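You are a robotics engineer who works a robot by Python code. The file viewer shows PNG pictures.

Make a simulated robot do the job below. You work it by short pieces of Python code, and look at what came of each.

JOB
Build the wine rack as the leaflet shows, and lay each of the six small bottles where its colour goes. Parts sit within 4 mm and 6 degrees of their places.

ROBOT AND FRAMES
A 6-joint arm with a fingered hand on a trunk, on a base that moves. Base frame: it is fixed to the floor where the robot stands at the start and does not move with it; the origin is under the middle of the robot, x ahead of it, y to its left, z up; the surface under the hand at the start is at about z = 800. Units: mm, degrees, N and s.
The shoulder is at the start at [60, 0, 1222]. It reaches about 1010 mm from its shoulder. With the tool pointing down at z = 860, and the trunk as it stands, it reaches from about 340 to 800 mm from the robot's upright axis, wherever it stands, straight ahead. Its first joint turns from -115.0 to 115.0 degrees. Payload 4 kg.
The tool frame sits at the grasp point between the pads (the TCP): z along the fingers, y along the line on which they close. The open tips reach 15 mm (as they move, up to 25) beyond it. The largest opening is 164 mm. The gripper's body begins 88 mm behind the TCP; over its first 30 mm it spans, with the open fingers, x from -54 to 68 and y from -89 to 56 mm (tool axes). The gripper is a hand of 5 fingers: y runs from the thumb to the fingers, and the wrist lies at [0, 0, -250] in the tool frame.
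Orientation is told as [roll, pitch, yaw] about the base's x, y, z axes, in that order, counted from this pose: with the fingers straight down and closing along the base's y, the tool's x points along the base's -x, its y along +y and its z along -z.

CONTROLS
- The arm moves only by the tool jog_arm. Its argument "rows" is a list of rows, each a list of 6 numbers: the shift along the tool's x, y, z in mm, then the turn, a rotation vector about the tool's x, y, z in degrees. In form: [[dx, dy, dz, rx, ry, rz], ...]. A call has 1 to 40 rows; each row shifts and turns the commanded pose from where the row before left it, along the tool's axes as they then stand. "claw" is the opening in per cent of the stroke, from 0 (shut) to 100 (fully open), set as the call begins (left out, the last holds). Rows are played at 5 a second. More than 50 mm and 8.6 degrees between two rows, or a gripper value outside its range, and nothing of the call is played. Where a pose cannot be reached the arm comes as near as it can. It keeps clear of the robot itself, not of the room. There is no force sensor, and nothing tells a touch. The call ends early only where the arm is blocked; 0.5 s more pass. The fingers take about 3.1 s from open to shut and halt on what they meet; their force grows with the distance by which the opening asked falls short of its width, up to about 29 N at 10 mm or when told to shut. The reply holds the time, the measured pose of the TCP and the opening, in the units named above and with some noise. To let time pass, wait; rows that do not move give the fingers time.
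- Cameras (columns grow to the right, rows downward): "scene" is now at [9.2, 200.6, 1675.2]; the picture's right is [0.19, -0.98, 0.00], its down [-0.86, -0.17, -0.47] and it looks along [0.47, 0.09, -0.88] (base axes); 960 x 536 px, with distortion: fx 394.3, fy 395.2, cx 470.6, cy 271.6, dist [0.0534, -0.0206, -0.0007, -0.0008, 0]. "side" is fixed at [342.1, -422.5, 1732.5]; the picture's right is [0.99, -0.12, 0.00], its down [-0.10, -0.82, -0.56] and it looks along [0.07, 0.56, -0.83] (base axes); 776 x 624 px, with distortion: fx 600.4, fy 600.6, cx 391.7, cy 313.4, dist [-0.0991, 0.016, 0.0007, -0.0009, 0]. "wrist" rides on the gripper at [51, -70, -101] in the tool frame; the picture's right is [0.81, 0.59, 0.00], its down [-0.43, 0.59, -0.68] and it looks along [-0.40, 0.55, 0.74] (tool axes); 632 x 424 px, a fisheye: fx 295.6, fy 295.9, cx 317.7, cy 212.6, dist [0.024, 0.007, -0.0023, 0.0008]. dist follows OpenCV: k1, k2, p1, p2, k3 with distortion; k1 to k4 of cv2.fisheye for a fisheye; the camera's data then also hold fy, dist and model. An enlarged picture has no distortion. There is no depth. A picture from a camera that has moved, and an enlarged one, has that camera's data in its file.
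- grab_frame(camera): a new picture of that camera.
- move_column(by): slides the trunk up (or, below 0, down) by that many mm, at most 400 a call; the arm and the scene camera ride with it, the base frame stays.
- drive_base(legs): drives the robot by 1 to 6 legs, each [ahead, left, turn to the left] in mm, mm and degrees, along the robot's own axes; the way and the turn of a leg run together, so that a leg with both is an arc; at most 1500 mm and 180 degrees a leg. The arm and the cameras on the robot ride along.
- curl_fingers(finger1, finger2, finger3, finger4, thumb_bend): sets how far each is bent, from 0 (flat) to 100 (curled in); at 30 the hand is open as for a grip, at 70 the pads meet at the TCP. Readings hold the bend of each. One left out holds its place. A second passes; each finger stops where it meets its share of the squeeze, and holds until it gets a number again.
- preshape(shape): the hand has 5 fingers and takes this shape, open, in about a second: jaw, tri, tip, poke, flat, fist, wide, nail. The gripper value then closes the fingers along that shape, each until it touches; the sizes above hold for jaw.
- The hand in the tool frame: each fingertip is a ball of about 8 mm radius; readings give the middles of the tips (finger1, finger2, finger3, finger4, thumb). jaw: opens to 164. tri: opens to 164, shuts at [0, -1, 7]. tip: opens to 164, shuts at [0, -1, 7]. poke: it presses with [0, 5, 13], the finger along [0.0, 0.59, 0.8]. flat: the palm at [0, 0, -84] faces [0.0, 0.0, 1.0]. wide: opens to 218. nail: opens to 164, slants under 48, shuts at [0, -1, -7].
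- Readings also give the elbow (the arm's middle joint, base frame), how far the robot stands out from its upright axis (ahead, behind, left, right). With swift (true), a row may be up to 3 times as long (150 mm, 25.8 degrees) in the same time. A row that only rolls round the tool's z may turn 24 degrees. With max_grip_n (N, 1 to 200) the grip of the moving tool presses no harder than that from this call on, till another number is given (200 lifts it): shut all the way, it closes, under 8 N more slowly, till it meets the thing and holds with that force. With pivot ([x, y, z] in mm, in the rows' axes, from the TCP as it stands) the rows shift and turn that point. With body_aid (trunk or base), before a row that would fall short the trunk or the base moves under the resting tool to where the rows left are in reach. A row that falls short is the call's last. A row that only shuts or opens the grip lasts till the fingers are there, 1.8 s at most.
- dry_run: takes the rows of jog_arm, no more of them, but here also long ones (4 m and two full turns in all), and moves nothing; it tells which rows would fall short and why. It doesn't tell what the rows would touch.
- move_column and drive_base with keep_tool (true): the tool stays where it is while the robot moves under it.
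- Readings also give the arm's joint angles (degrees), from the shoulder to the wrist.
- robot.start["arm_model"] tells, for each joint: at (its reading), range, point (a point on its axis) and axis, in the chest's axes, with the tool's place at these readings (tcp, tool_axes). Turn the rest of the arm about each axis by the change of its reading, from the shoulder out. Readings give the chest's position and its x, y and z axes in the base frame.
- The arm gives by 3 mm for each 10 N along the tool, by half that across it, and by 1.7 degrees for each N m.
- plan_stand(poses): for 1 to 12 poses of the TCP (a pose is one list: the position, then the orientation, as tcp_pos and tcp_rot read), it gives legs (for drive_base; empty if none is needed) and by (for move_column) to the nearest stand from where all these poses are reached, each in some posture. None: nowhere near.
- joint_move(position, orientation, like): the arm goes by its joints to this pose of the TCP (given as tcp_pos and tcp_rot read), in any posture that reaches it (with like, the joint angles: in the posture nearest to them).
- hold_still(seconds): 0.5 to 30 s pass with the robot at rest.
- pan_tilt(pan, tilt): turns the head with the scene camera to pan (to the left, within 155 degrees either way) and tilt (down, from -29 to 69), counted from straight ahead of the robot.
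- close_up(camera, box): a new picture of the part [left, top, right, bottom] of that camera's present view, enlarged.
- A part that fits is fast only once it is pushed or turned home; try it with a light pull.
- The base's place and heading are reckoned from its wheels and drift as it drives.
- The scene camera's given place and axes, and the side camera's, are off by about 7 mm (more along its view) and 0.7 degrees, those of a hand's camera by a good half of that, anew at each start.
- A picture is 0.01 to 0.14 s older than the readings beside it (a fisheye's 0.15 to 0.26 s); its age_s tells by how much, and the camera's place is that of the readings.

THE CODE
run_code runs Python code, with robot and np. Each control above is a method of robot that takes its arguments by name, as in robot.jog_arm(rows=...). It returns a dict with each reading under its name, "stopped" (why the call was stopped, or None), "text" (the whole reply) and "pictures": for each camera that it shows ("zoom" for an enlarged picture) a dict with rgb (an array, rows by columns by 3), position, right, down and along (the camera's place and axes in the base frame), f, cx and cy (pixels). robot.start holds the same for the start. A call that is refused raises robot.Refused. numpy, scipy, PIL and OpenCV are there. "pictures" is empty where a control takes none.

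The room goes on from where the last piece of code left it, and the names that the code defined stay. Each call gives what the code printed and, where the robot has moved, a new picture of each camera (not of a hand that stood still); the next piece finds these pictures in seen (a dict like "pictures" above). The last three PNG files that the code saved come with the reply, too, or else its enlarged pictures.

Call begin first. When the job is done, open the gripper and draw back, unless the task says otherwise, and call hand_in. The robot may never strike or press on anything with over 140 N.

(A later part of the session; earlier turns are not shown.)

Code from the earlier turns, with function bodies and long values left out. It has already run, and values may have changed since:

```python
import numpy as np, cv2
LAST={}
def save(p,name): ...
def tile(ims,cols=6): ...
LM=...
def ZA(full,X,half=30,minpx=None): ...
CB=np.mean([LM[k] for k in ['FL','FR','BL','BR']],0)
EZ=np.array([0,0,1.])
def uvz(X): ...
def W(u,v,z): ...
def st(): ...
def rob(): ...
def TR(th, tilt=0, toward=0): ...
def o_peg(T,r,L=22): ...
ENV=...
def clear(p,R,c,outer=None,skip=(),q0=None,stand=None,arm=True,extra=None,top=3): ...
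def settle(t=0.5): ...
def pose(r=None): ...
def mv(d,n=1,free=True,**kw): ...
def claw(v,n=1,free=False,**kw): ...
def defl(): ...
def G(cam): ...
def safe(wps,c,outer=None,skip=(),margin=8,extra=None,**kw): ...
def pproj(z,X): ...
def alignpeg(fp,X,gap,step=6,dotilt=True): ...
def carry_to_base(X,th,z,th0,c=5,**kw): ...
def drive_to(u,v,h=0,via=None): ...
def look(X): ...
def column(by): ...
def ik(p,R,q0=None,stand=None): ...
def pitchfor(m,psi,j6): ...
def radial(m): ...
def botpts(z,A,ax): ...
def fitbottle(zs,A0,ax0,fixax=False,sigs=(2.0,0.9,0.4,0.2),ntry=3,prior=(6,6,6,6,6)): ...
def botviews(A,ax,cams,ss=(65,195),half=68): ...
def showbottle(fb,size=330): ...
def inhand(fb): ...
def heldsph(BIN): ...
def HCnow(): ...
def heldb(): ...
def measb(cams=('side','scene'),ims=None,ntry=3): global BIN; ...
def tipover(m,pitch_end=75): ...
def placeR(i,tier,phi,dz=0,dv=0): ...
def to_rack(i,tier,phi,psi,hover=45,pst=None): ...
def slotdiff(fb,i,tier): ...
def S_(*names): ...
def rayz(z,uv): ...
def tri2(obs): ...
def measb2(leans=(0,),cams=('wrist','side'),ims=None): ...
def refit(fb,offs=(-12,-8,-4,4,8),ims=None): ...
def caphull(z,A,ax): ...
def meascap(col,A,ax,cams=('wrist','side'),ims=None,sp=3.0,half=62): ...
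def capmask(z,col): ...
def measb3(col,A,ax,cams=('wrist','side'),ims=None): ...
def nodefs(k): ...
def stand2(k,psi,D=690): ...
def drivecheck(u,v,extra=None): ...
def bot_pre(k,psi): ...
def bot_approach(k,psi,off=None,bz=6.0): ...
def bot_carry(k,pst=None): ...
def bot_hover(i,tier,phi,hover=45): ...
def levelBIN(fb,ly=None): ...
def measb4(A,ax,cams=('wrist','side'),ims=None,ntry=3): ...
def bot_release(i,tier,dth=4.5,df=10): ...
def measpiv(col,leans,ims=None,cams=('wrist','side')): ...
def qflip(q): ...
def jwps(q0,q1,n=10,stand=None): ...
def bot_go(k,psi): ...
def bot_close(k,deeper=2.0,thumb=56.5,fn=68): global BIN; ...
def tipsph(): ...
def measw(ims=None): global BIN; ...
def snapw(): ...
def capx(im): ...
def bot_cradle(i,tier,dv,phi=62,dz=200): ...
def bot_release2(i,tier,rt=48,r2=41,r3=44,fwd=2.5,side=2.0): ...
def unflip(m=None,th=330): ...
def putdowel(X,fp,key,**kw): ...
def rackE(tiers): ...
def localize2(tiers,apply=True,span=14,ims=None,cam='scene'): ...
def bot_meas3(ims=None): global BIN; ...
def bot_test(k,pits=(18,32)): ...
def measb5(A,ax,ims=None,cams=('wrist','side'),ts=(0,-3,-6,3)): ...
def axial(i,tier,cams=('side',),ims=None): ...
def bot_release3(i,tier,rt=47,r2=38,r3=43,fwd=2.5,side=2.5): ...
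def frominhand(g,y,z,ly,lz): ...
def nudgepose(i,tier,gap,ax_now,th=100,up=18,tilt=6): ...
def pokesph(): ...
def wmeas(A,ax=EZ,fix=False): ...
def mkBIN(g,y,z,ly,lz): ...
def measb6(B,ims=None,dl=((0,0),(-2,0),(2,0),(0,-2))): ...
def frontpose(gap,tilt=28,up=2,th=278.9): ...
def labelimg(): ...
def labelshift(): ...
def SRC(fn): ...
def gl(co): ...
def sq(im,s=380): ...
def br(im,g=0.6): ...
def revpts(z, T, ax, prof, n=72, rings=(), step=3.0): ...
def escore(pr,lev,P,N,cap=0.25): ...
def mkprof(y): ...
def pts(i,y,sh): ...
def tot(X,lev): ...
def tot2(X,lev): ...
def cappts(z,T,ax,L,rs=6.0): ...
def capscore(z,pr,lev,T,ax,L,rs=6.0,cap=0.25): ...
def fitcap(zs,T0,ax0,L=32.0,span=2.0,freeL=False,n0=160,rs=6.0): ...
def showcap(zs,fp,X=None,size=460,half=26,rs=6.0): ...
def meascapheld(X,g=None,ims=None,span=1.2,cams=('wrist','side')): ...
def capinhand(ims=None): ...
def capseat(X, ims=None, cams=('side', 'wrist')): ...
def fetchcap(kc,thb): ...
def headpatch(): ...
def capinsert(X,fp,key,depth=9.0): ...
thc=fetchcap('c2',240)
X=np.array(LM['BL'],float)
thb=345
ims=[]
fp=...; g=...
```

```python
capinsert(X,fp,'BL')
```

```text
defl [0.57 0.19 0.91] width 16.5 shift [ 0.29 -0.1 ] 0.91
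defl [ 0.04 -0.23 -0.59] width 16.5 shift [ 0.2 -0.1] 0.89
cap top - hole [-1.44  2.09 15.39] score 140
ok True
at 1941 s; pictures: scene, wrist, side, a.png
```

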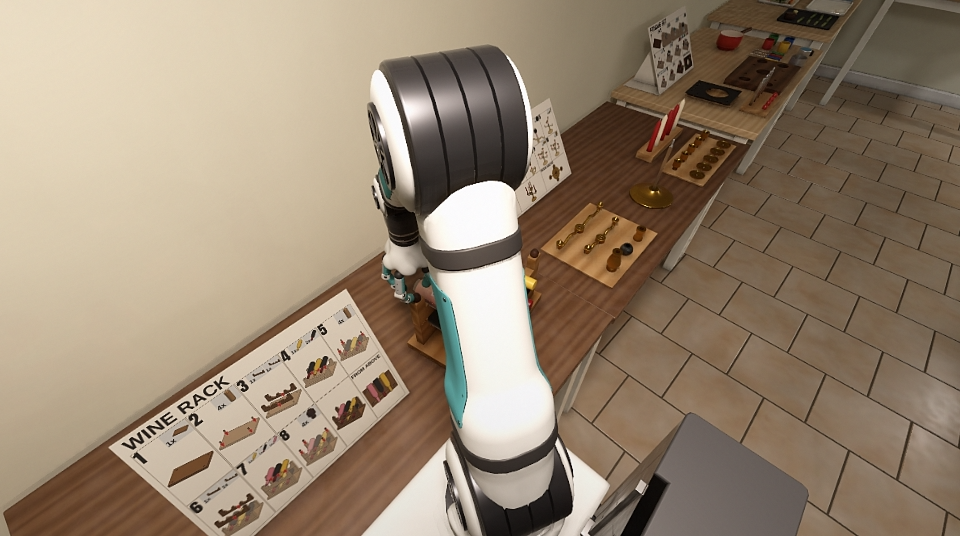

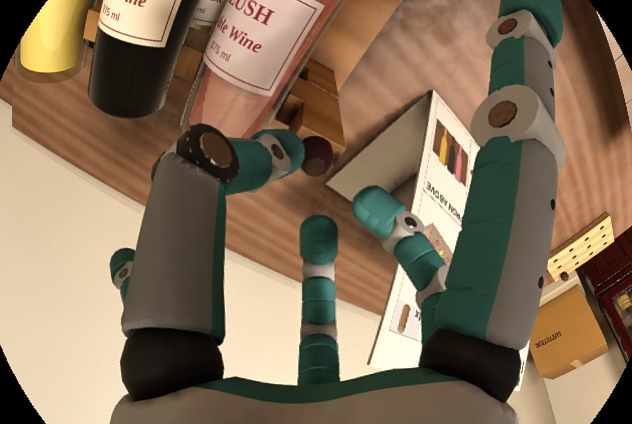

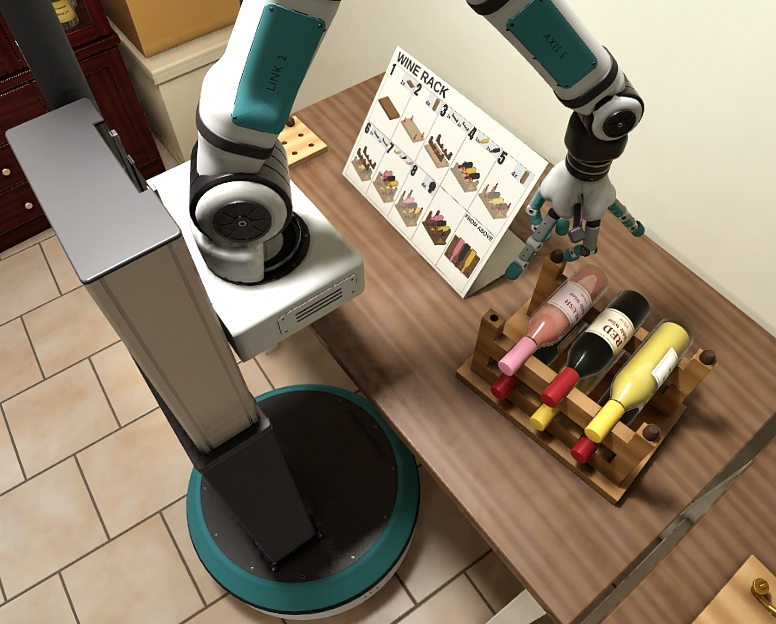

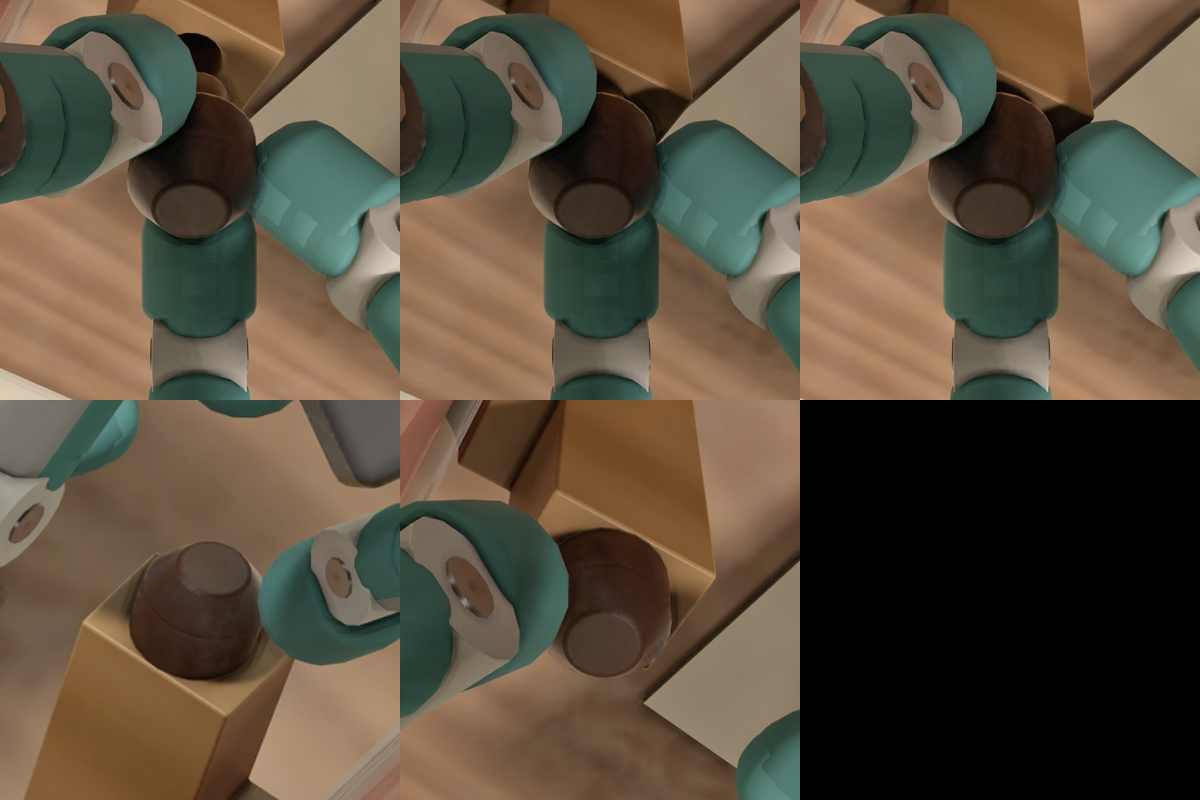

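```python
thc=fetchcap('c3',345)
X=np.array(LM['FL'],float);thb=394
print(clear(X+[0,0,18],TR(thb),21,135,top=4),ik(X+[0,0,18],TR(thb),[37,0,0,135,0,44,-160]))
carry_to_base(X,thb,X[2]+48,thc,c=10);settle();st()
ims=[];fp=meascapheld(X,None,ims);print(fp['alts'])
if fp['ncam']==2 and fp['score']>140:
    tl=np.degrees(np.linalg.norm(fp['ax'][:2]));g=alignpeg(fp,X,12,step=4,dotilt=0.5*(tl>1.5));fp=meascapheld(X,g,ims)
save(tile(ims,1),'a.png')
```

```text
c3 (123.7, 345, (123.7, 'leaflet', 'cam'), (123.7, 'leaflet', 'cam'))
path [(38.3, 'kBL', 'thtip'), (47.7, 'c3', 'thtip'), (52.4, 'leaflet', 'f4tip'), (54.7, 'B2', 'thtip')] ikerr 0.0 qmin [ -58.  -11.   75.   -0.   47. -102.] qmax [ 26.  54. 135.  -0.  69. -17.]
tray offset [-1.72  1.47 -0.06] score 333 [('c3', 58), ('c2', 57), ('d7', 59), ('d6', 60), ('c1', 50), ('d3', 48)]
grip 15.2 [[8.8, 12.7, 6.3], [-9.4, 12.5, 7.4], [-0.3, -14.6, 6.1]] [-0.16  0.15 -0.42]
15.1
([(4.2, 'N2', 'thtip'), (29.4, 'kBL', 'f4tip'), (34.7, 'B2', 'f4tip'), (37.3, 's-12', 'thtip')], array([  43.01,    7.06,    0.  ,  139.18,    0.12,   33.84, -167.58]), 0.0011536499191646757) (array([  43.01,    7.06,    0.  ,  139.18,    0.12,   33.84, -167.58]), 0.0006508185173578929)
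path [(14.0, 'N2', 'held'), (45.5, 'kBL', 'f4tip'), (55.9, 'leaflet', 'f4tip'), (58.0, 'B2', 'f4tip')] ikerr 0.0 qmin [ -58.  -11.   75.    0.   39. -168.] qmax [ 43.  51. 138.   0.  69. -17.]
t 1966.8 tcp [ 552.17   51.27 1033.29] uvz [ 231.68  503.83 1033.29] rpy [ 0.    0.04 63.99] w 15.5 J [42.7, 2.1, 0.0, 138.6, -0.4, 39.3, -166.8]
   wrist hole [-1.04  0.61] 52;   side hole [0.34 1.21] 71;
bottom-hole [-0.04 -1.55 23.91] tilt [-1.13  0.6 ] top in tool [ 1.13 -0.04 -6.19] score 186 defl [-0.14 -0.84  0.81]
[(np.float64(183.1), array([-0.08, -0.11,  0.06,  0.4 ,  0.14])), (np.float64(183.1), array([-0.08, -0.11,  0.05,  0.41,  0.16]))]
   wrist hole [-1.24  1.19] 26;   side hole [0.34 1.23] 34;
bottom-hole [ 0.09  0.12 11.38] tilt [0.47 0.96] top in tool [ 1.07  0.84 -5.7 ] score 192 defl [0.2  0.29 0.54]
at 1968 s; pictures: scene, wrist, side, a.png
```

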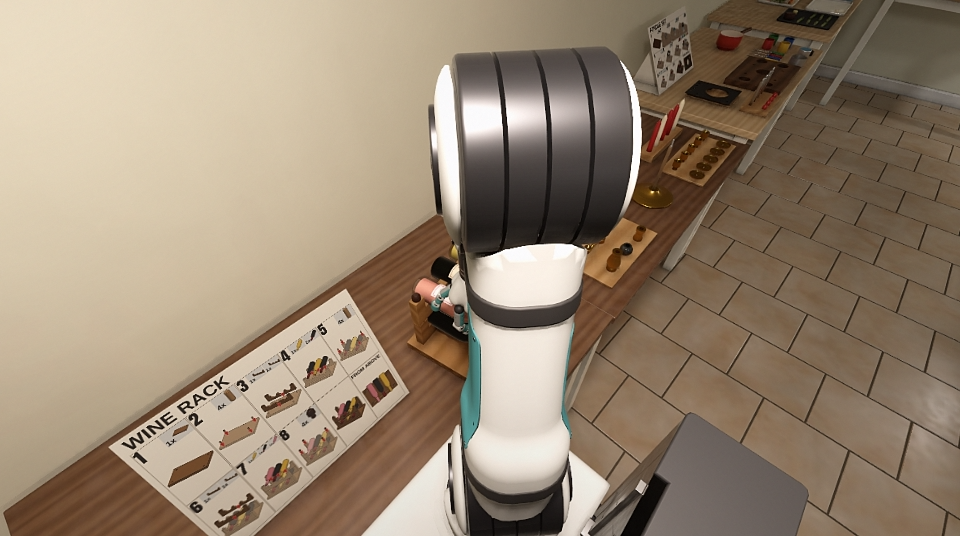

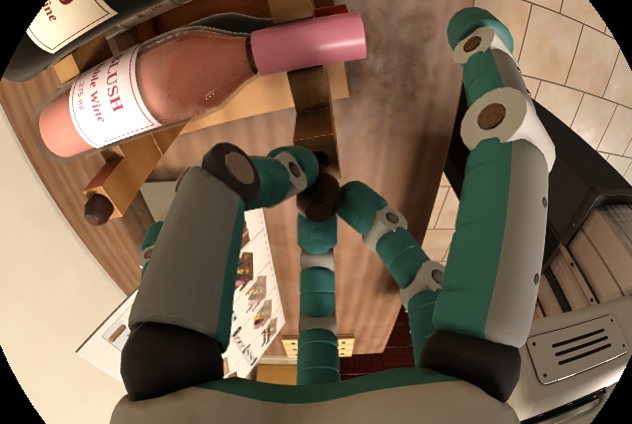

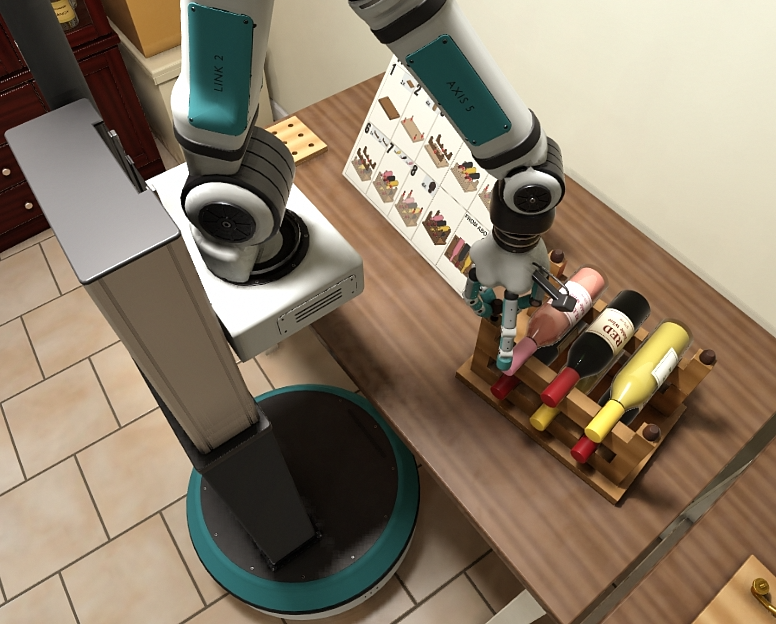

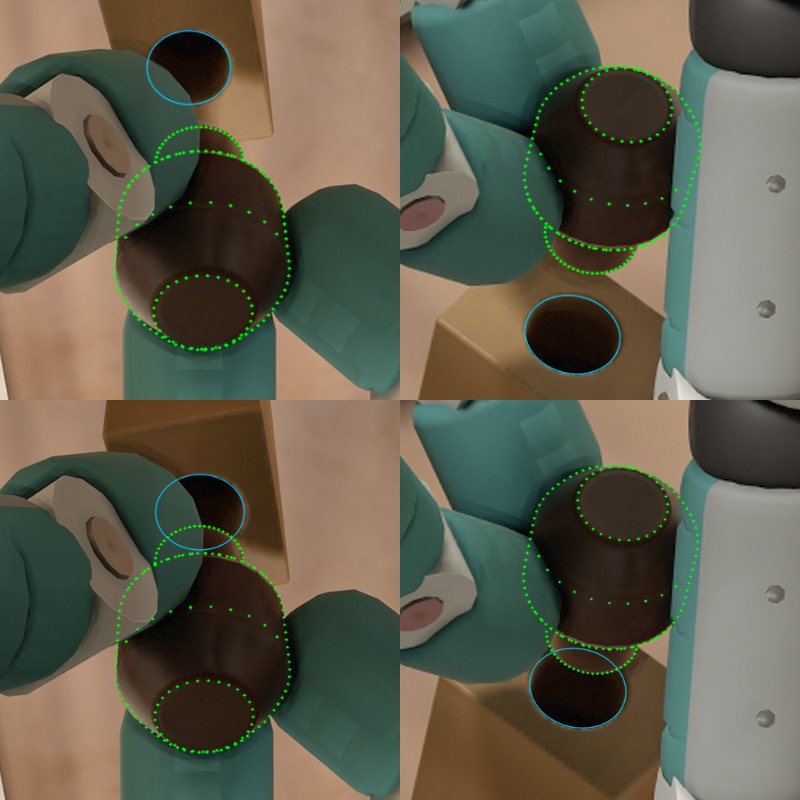

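```python
capinsert(X,fp,'FL',depth=8.3)
```

```text
defl [-0.19  0.82 -0.08] width 14.7 shift [ 0.2 -0.1] 0.93
defl [-1.3  -0.1   0.22] width 14.9 shift [ 0.49 -0.39] 0.92
cap top - hole [ 1.64 -0.12 20.36] score 168
ok True
at 1977 s; pictures: scene, wrist, side, a.png
```

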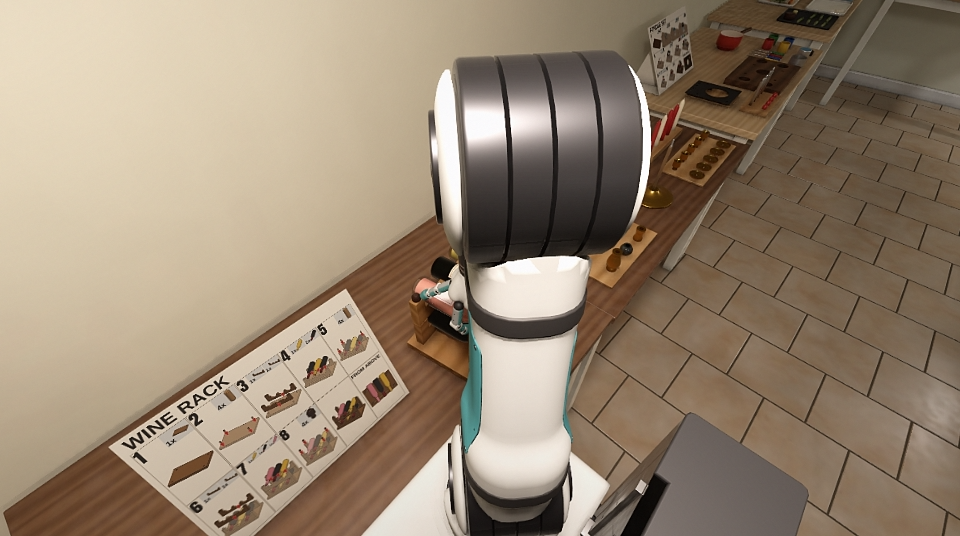

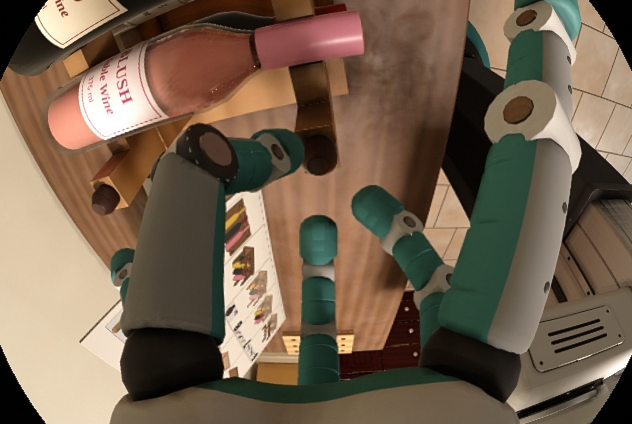

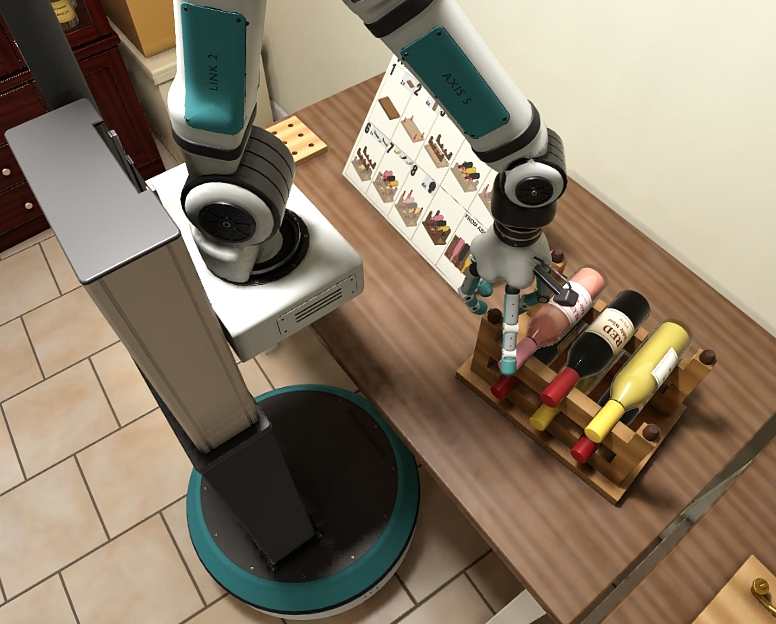

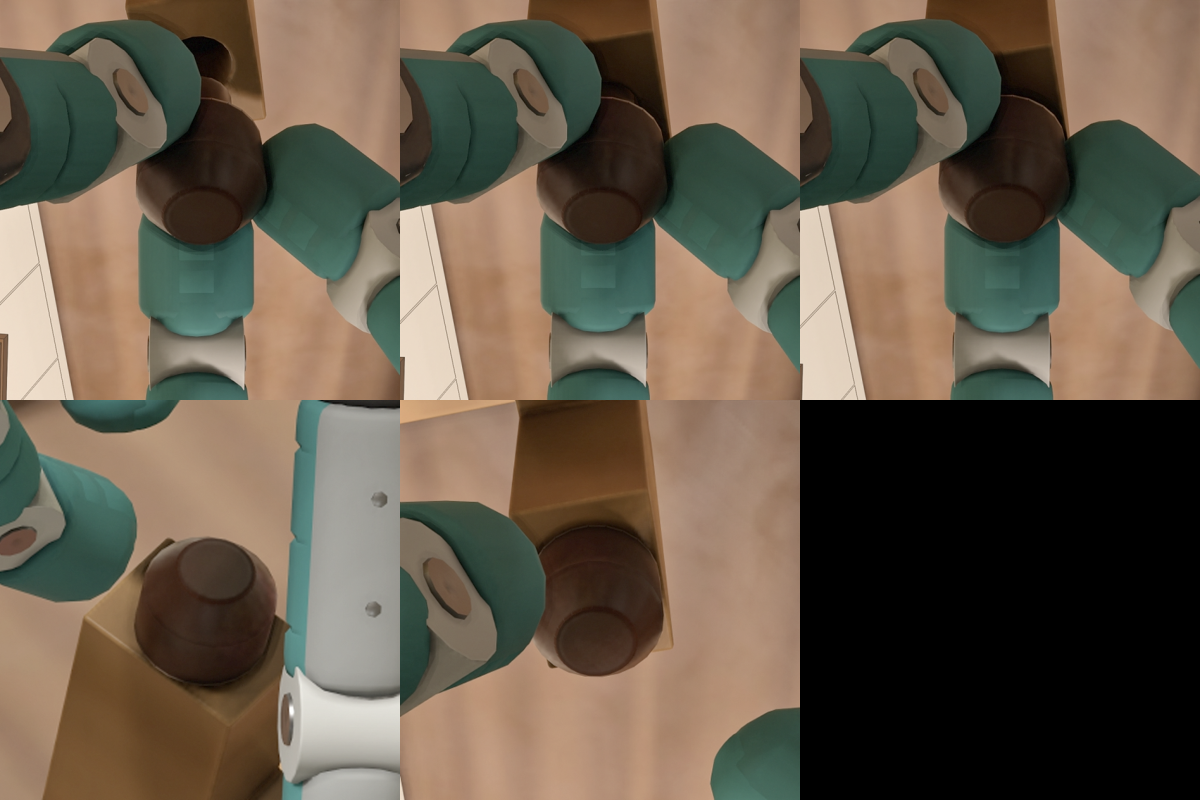

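```python
p,R=pose();u0,v0,_=uvz(p)
safe([(W(u0,v0,1120),R),(W(100,560,1160),TR(345)),(W(-120,560,1160),TR(320))],21,135,margin=15);settle()
drivecheck(330,-330);drive_to(330,-330);(u0,v0),h=rob()
safe([(W(u0-330,v0+380,1160),TR(330))],21,135,margin=15);settle()
p,R=pose();zc=LAST['chest position'][2]
print([clear(p-[0,0,t],R,21,135,stand=(u0,v0,h,zc-t),top=1)[0][0] for t in(0,120,240)])
column(-240);look(CB+[0,0,90]);settle()
fs_=G('scene');print(uvz(fs_['position']))
ims=[sq(br(ZA(fs_,np.array(LM[k_])+[0,0,5],30,minpx=8)['rgb'],0.8),380) for k_ in('FL','BL','BR','FR')]
fd=G('side');ims+=[sq(br(ZA(fd,np.array(LM[k_])+[0,0,5],30,minpx=8)['rgb'],0.8),380) for k_ in('FL','BL','BR','FR')]
save(tile(ims,4),'a.png');save(ZA(fs_,CB+[0,0,80],130)['rgb'],'b.png')
```

```text
path [(37.7, 'kFL', 'f2tip'), (53.9, 'N2', 'thtip'), (62.3, 'kBL', 'f4tip'), (76.9, 'B2', 'f4tip')] ikerr 0.0 qmin [ -22.  -18.  133.   -0.   43. -167.] qmax [ 43.  -0. 138.  -0.  61. -28.]
drive clearance (144.9, 'leaflet', 'f4tip')
robot (array([ 343.06, -340.66]), np.float64(-0.40466444858130046)) None
path [(413.6, 'table', 'f4tip'), (416.5, 'kFL', 'f4tip'), (421.0, 'N2', 'f4tip'), (430.0, 's-12', 'f4tip')] ikerr 0.0 qmin [-46. -12. 111.  -0.  60. -26.] qmax [-26.   7. 131.   0.  62. -14.]
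[(413.8, 'table', 'f4tip'), (313.4, 'table', 'f4tip'), (231.7, 'table', 'f4tip')]
[ 172.57 -298.86 1485.26]
at 1994 s; pictures: scene, wrist, side, a.png, b.png
```

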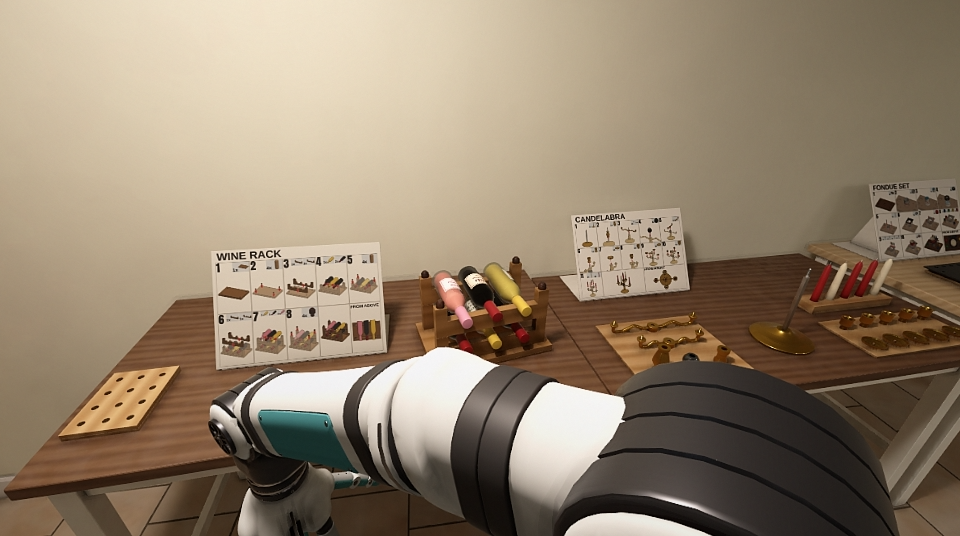

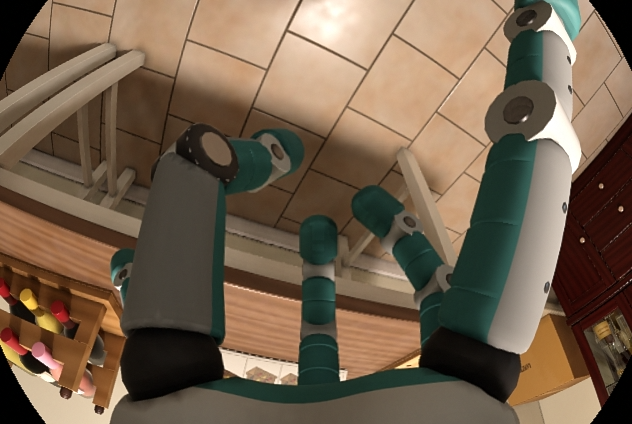

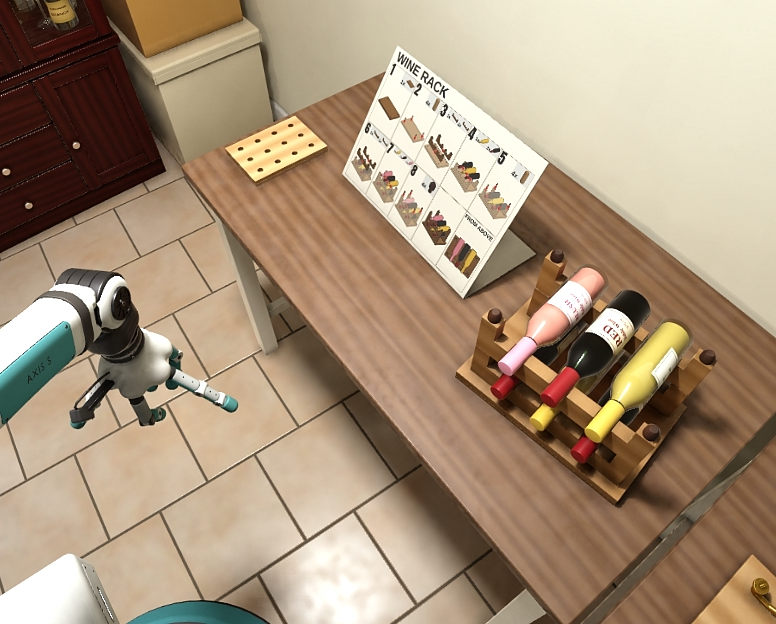

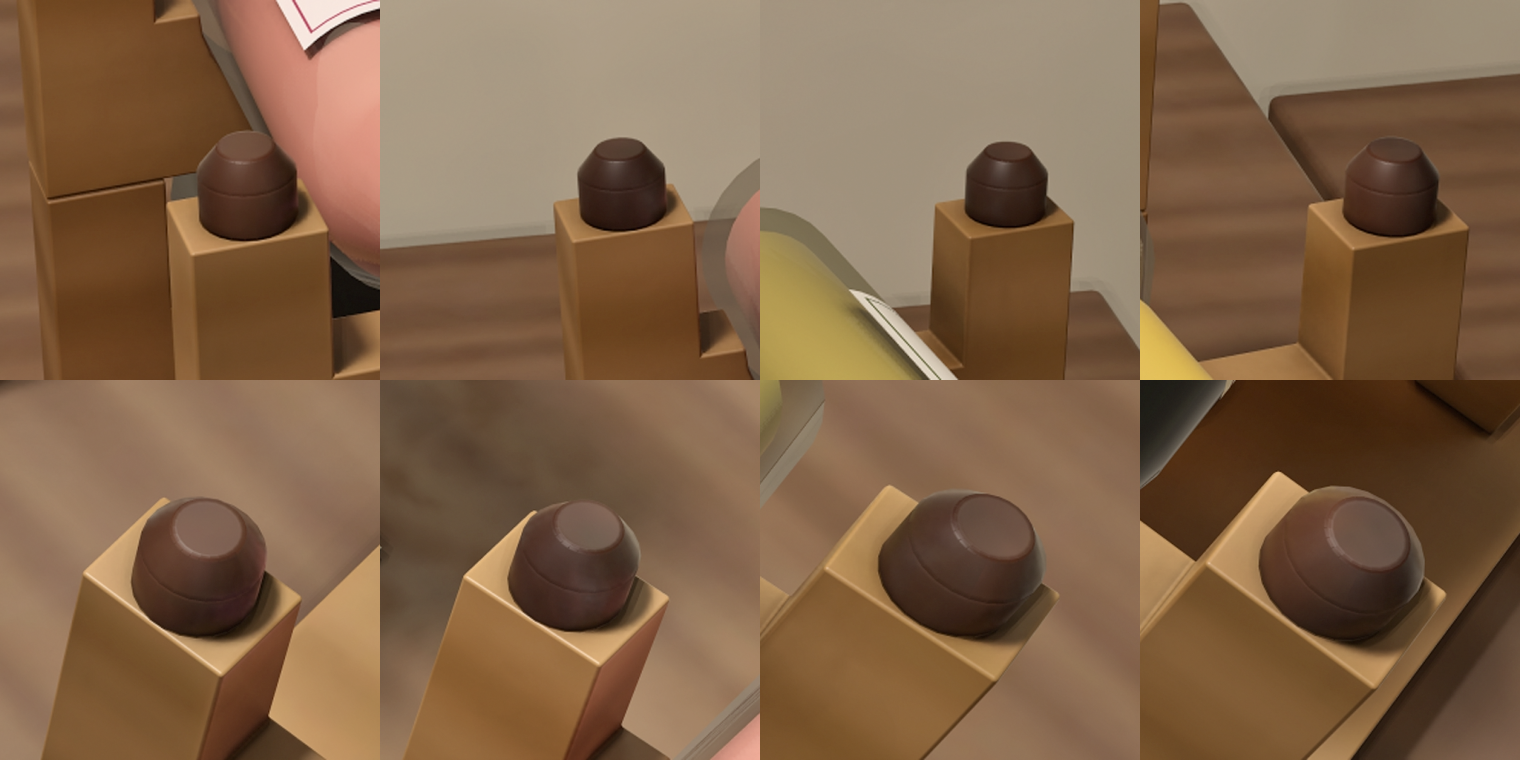

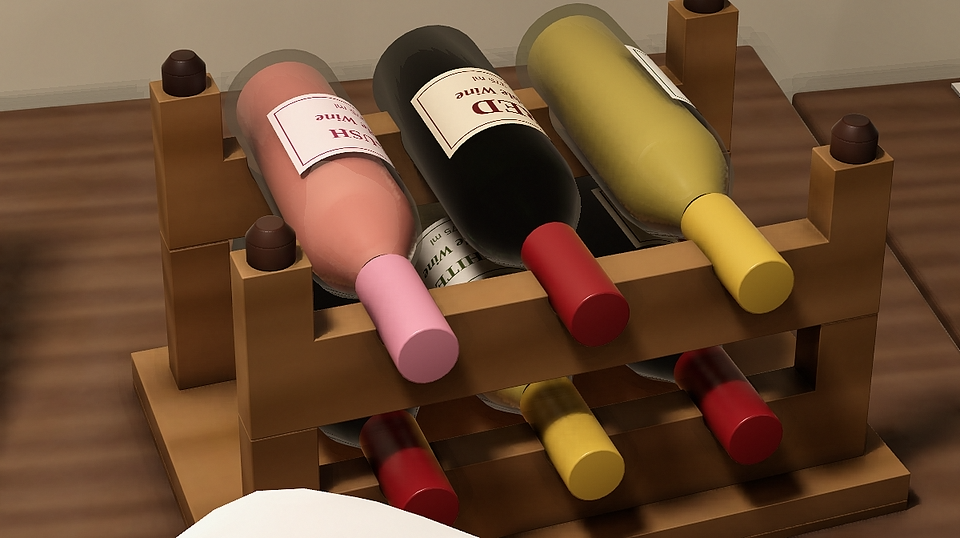

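```python
for t_ in(1,2):
    for i in(-1,0,1): axial(i,t_)
r=robot.close_up(camera='scene',box=[210,240,400,372]);a=r['pictures']['zoom']['rgb']
r=robot.close_up(camera='scene',box=[318,304,390,356]);b=r['pictures']['zoom']['rgb']
r=robot.close_up(camera='side',box=[445,235,730,510]);c=r['pictures']['zoom']['rgb']
save(a,'a.png');save(b,'b.png');save(c,'c.png');print(a.shape,b.shape,c.shape)
```

```text
slot -1 1 lateral bottom/neck [1.5  0.07] axial -0.67 score 122
slot 0 1 lateral bottom/neck [0.92 0.5 ] axial 0.61 score 145
slot 1 1 lateral bottom/neck [1.97 0.57] axial 1.18 score 145
slot -1 2 lateral bottom/neck [ 1.35 -0.28] axial -0.55 score 222
slot 0 2 lateral bottom/neck [ 1.41 -0.18] axial 1.03 score 215
slot 1 2 lateral bottom/neck [1.52 0.11] axial 0.87 score 227
(538, 960, 3) (538, 960, 3) (628, 776, 3)
at 1994 s; pictures: a.png, b.png, c.png
```

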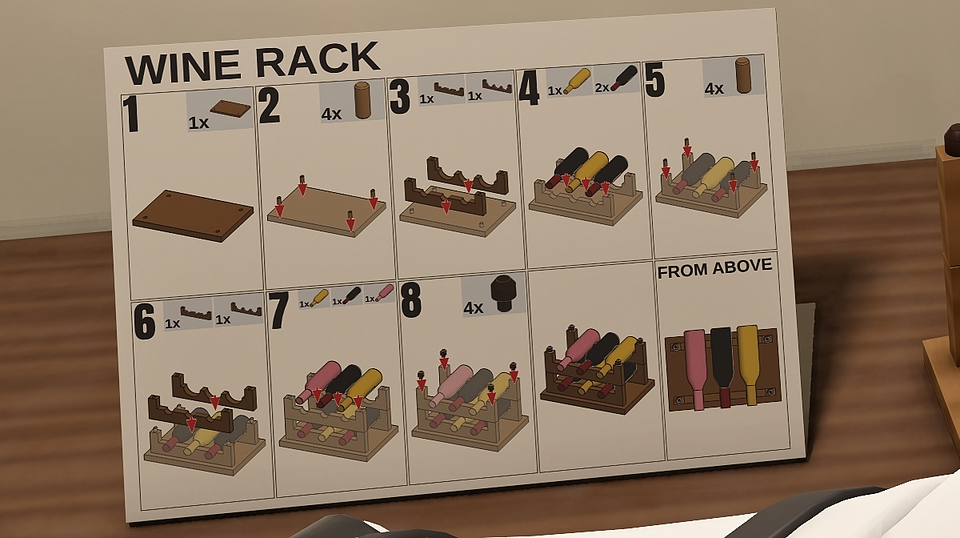

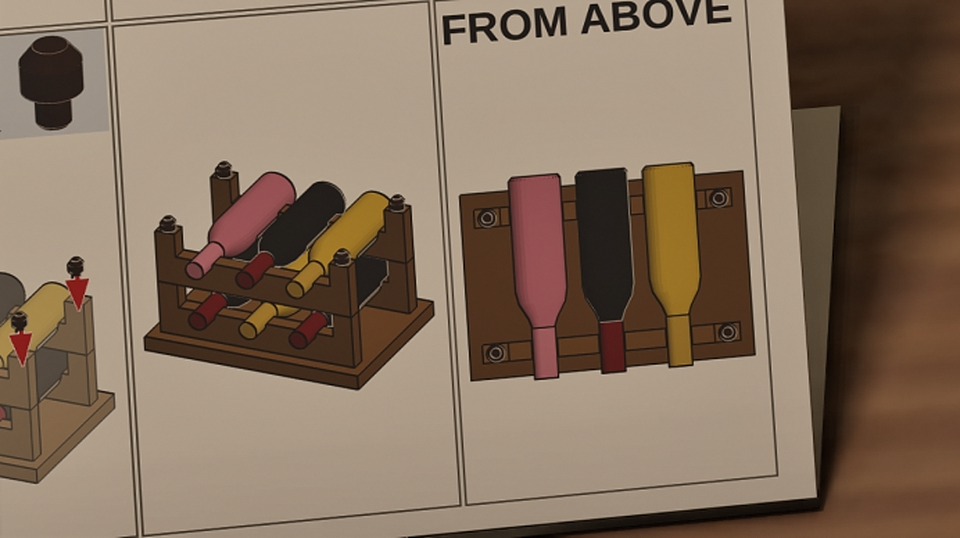

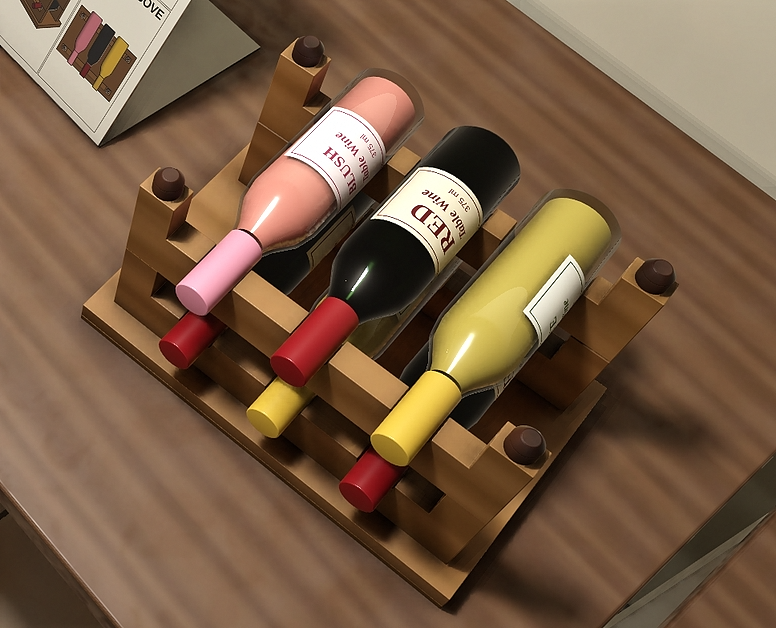

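```python
column(240);claw(100,3,max_grip_n=200);settle(3.0);look(CB+[0,0,60]);st()
p,R=pose();print(clear(p,R,100,135,top=2)[0],LAST['grip_width'])
for i in(-1,0,1): axial(i,2)
save(ZA(G('side'),CB+[0,0,90],190)['rgb'],'a.png')
```

```text
t 2005.2 tcp [  41.65    8.17 1160.8 ] uvz [  13.75   40.16 1160.8 ] rpy [ 0.2 -0.1 -0. ] w 164.0 J [-46.1, 6.8, 0.0, 111.2, 0.1, 61.8, -14.5]
[(397.7, 'table', 'f3tip'), (421.9, 'kFL', 'f4tip')] 164.0
slot -1 2 lateral bottom/neck [ 1.35 -0.27] axial -0.56 score 222
slot 0 2 lateral bottom/neck [ 1.39 -0.18] axial 1.02 score 215
slot 1 2 lateral bottom/neck [1.53 0.11] axial 0.87 score 228
at 2005 s; pictures: scene, wrist, side, a.png
```

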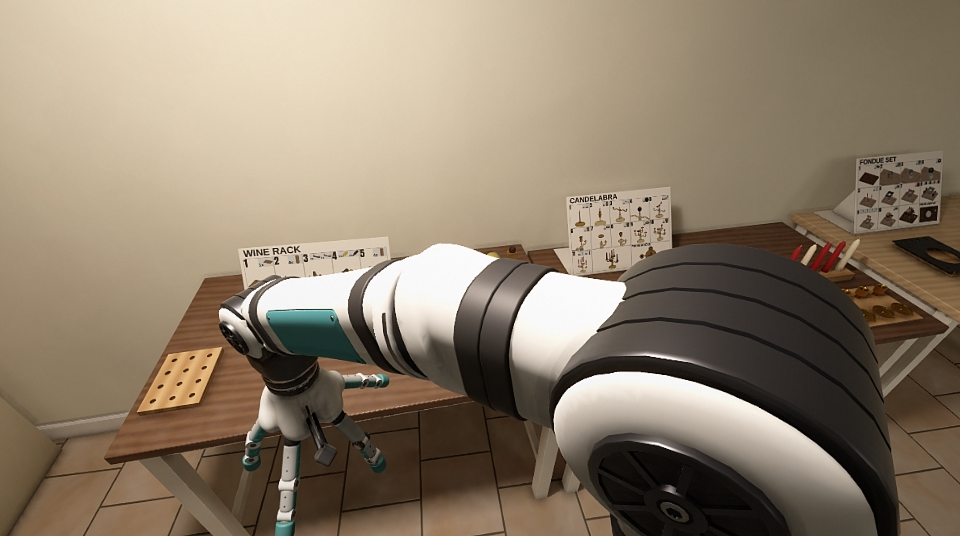

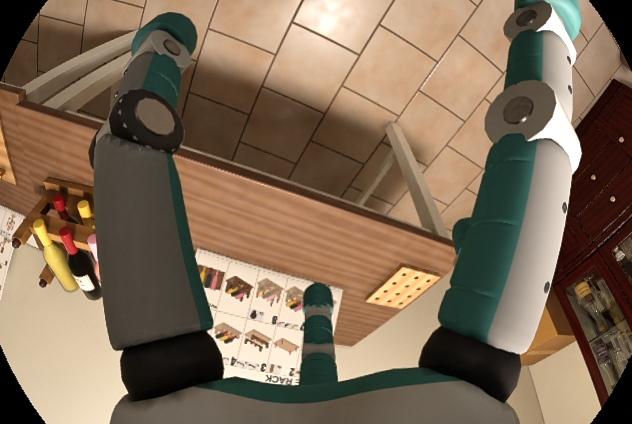

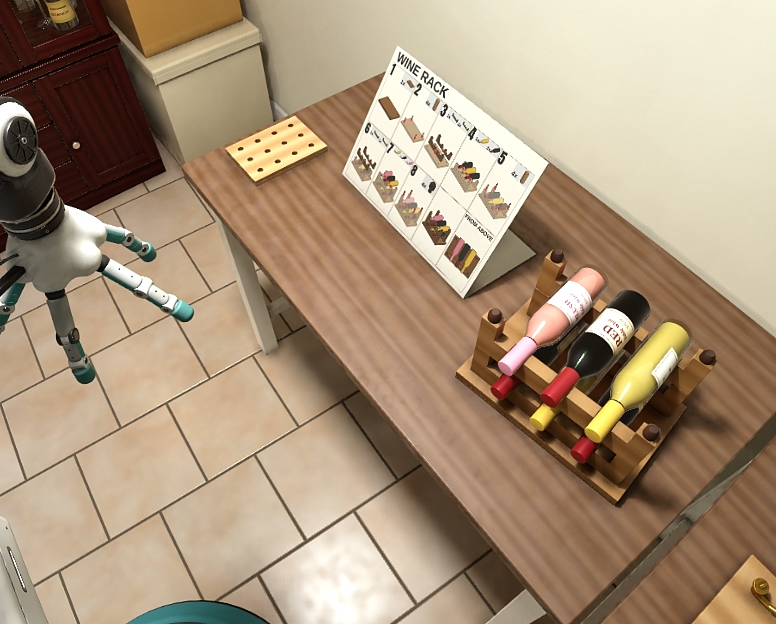

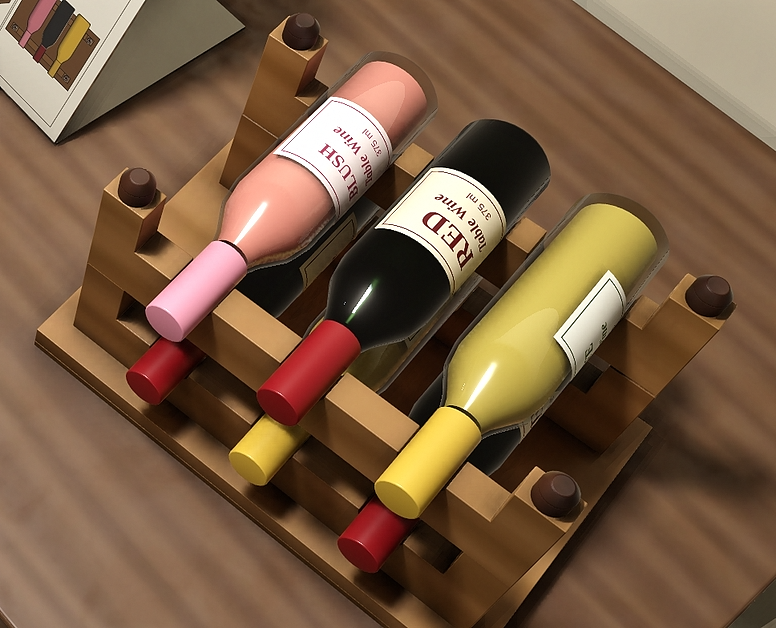

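Request:
hand_in()

```text
Handed in.
```

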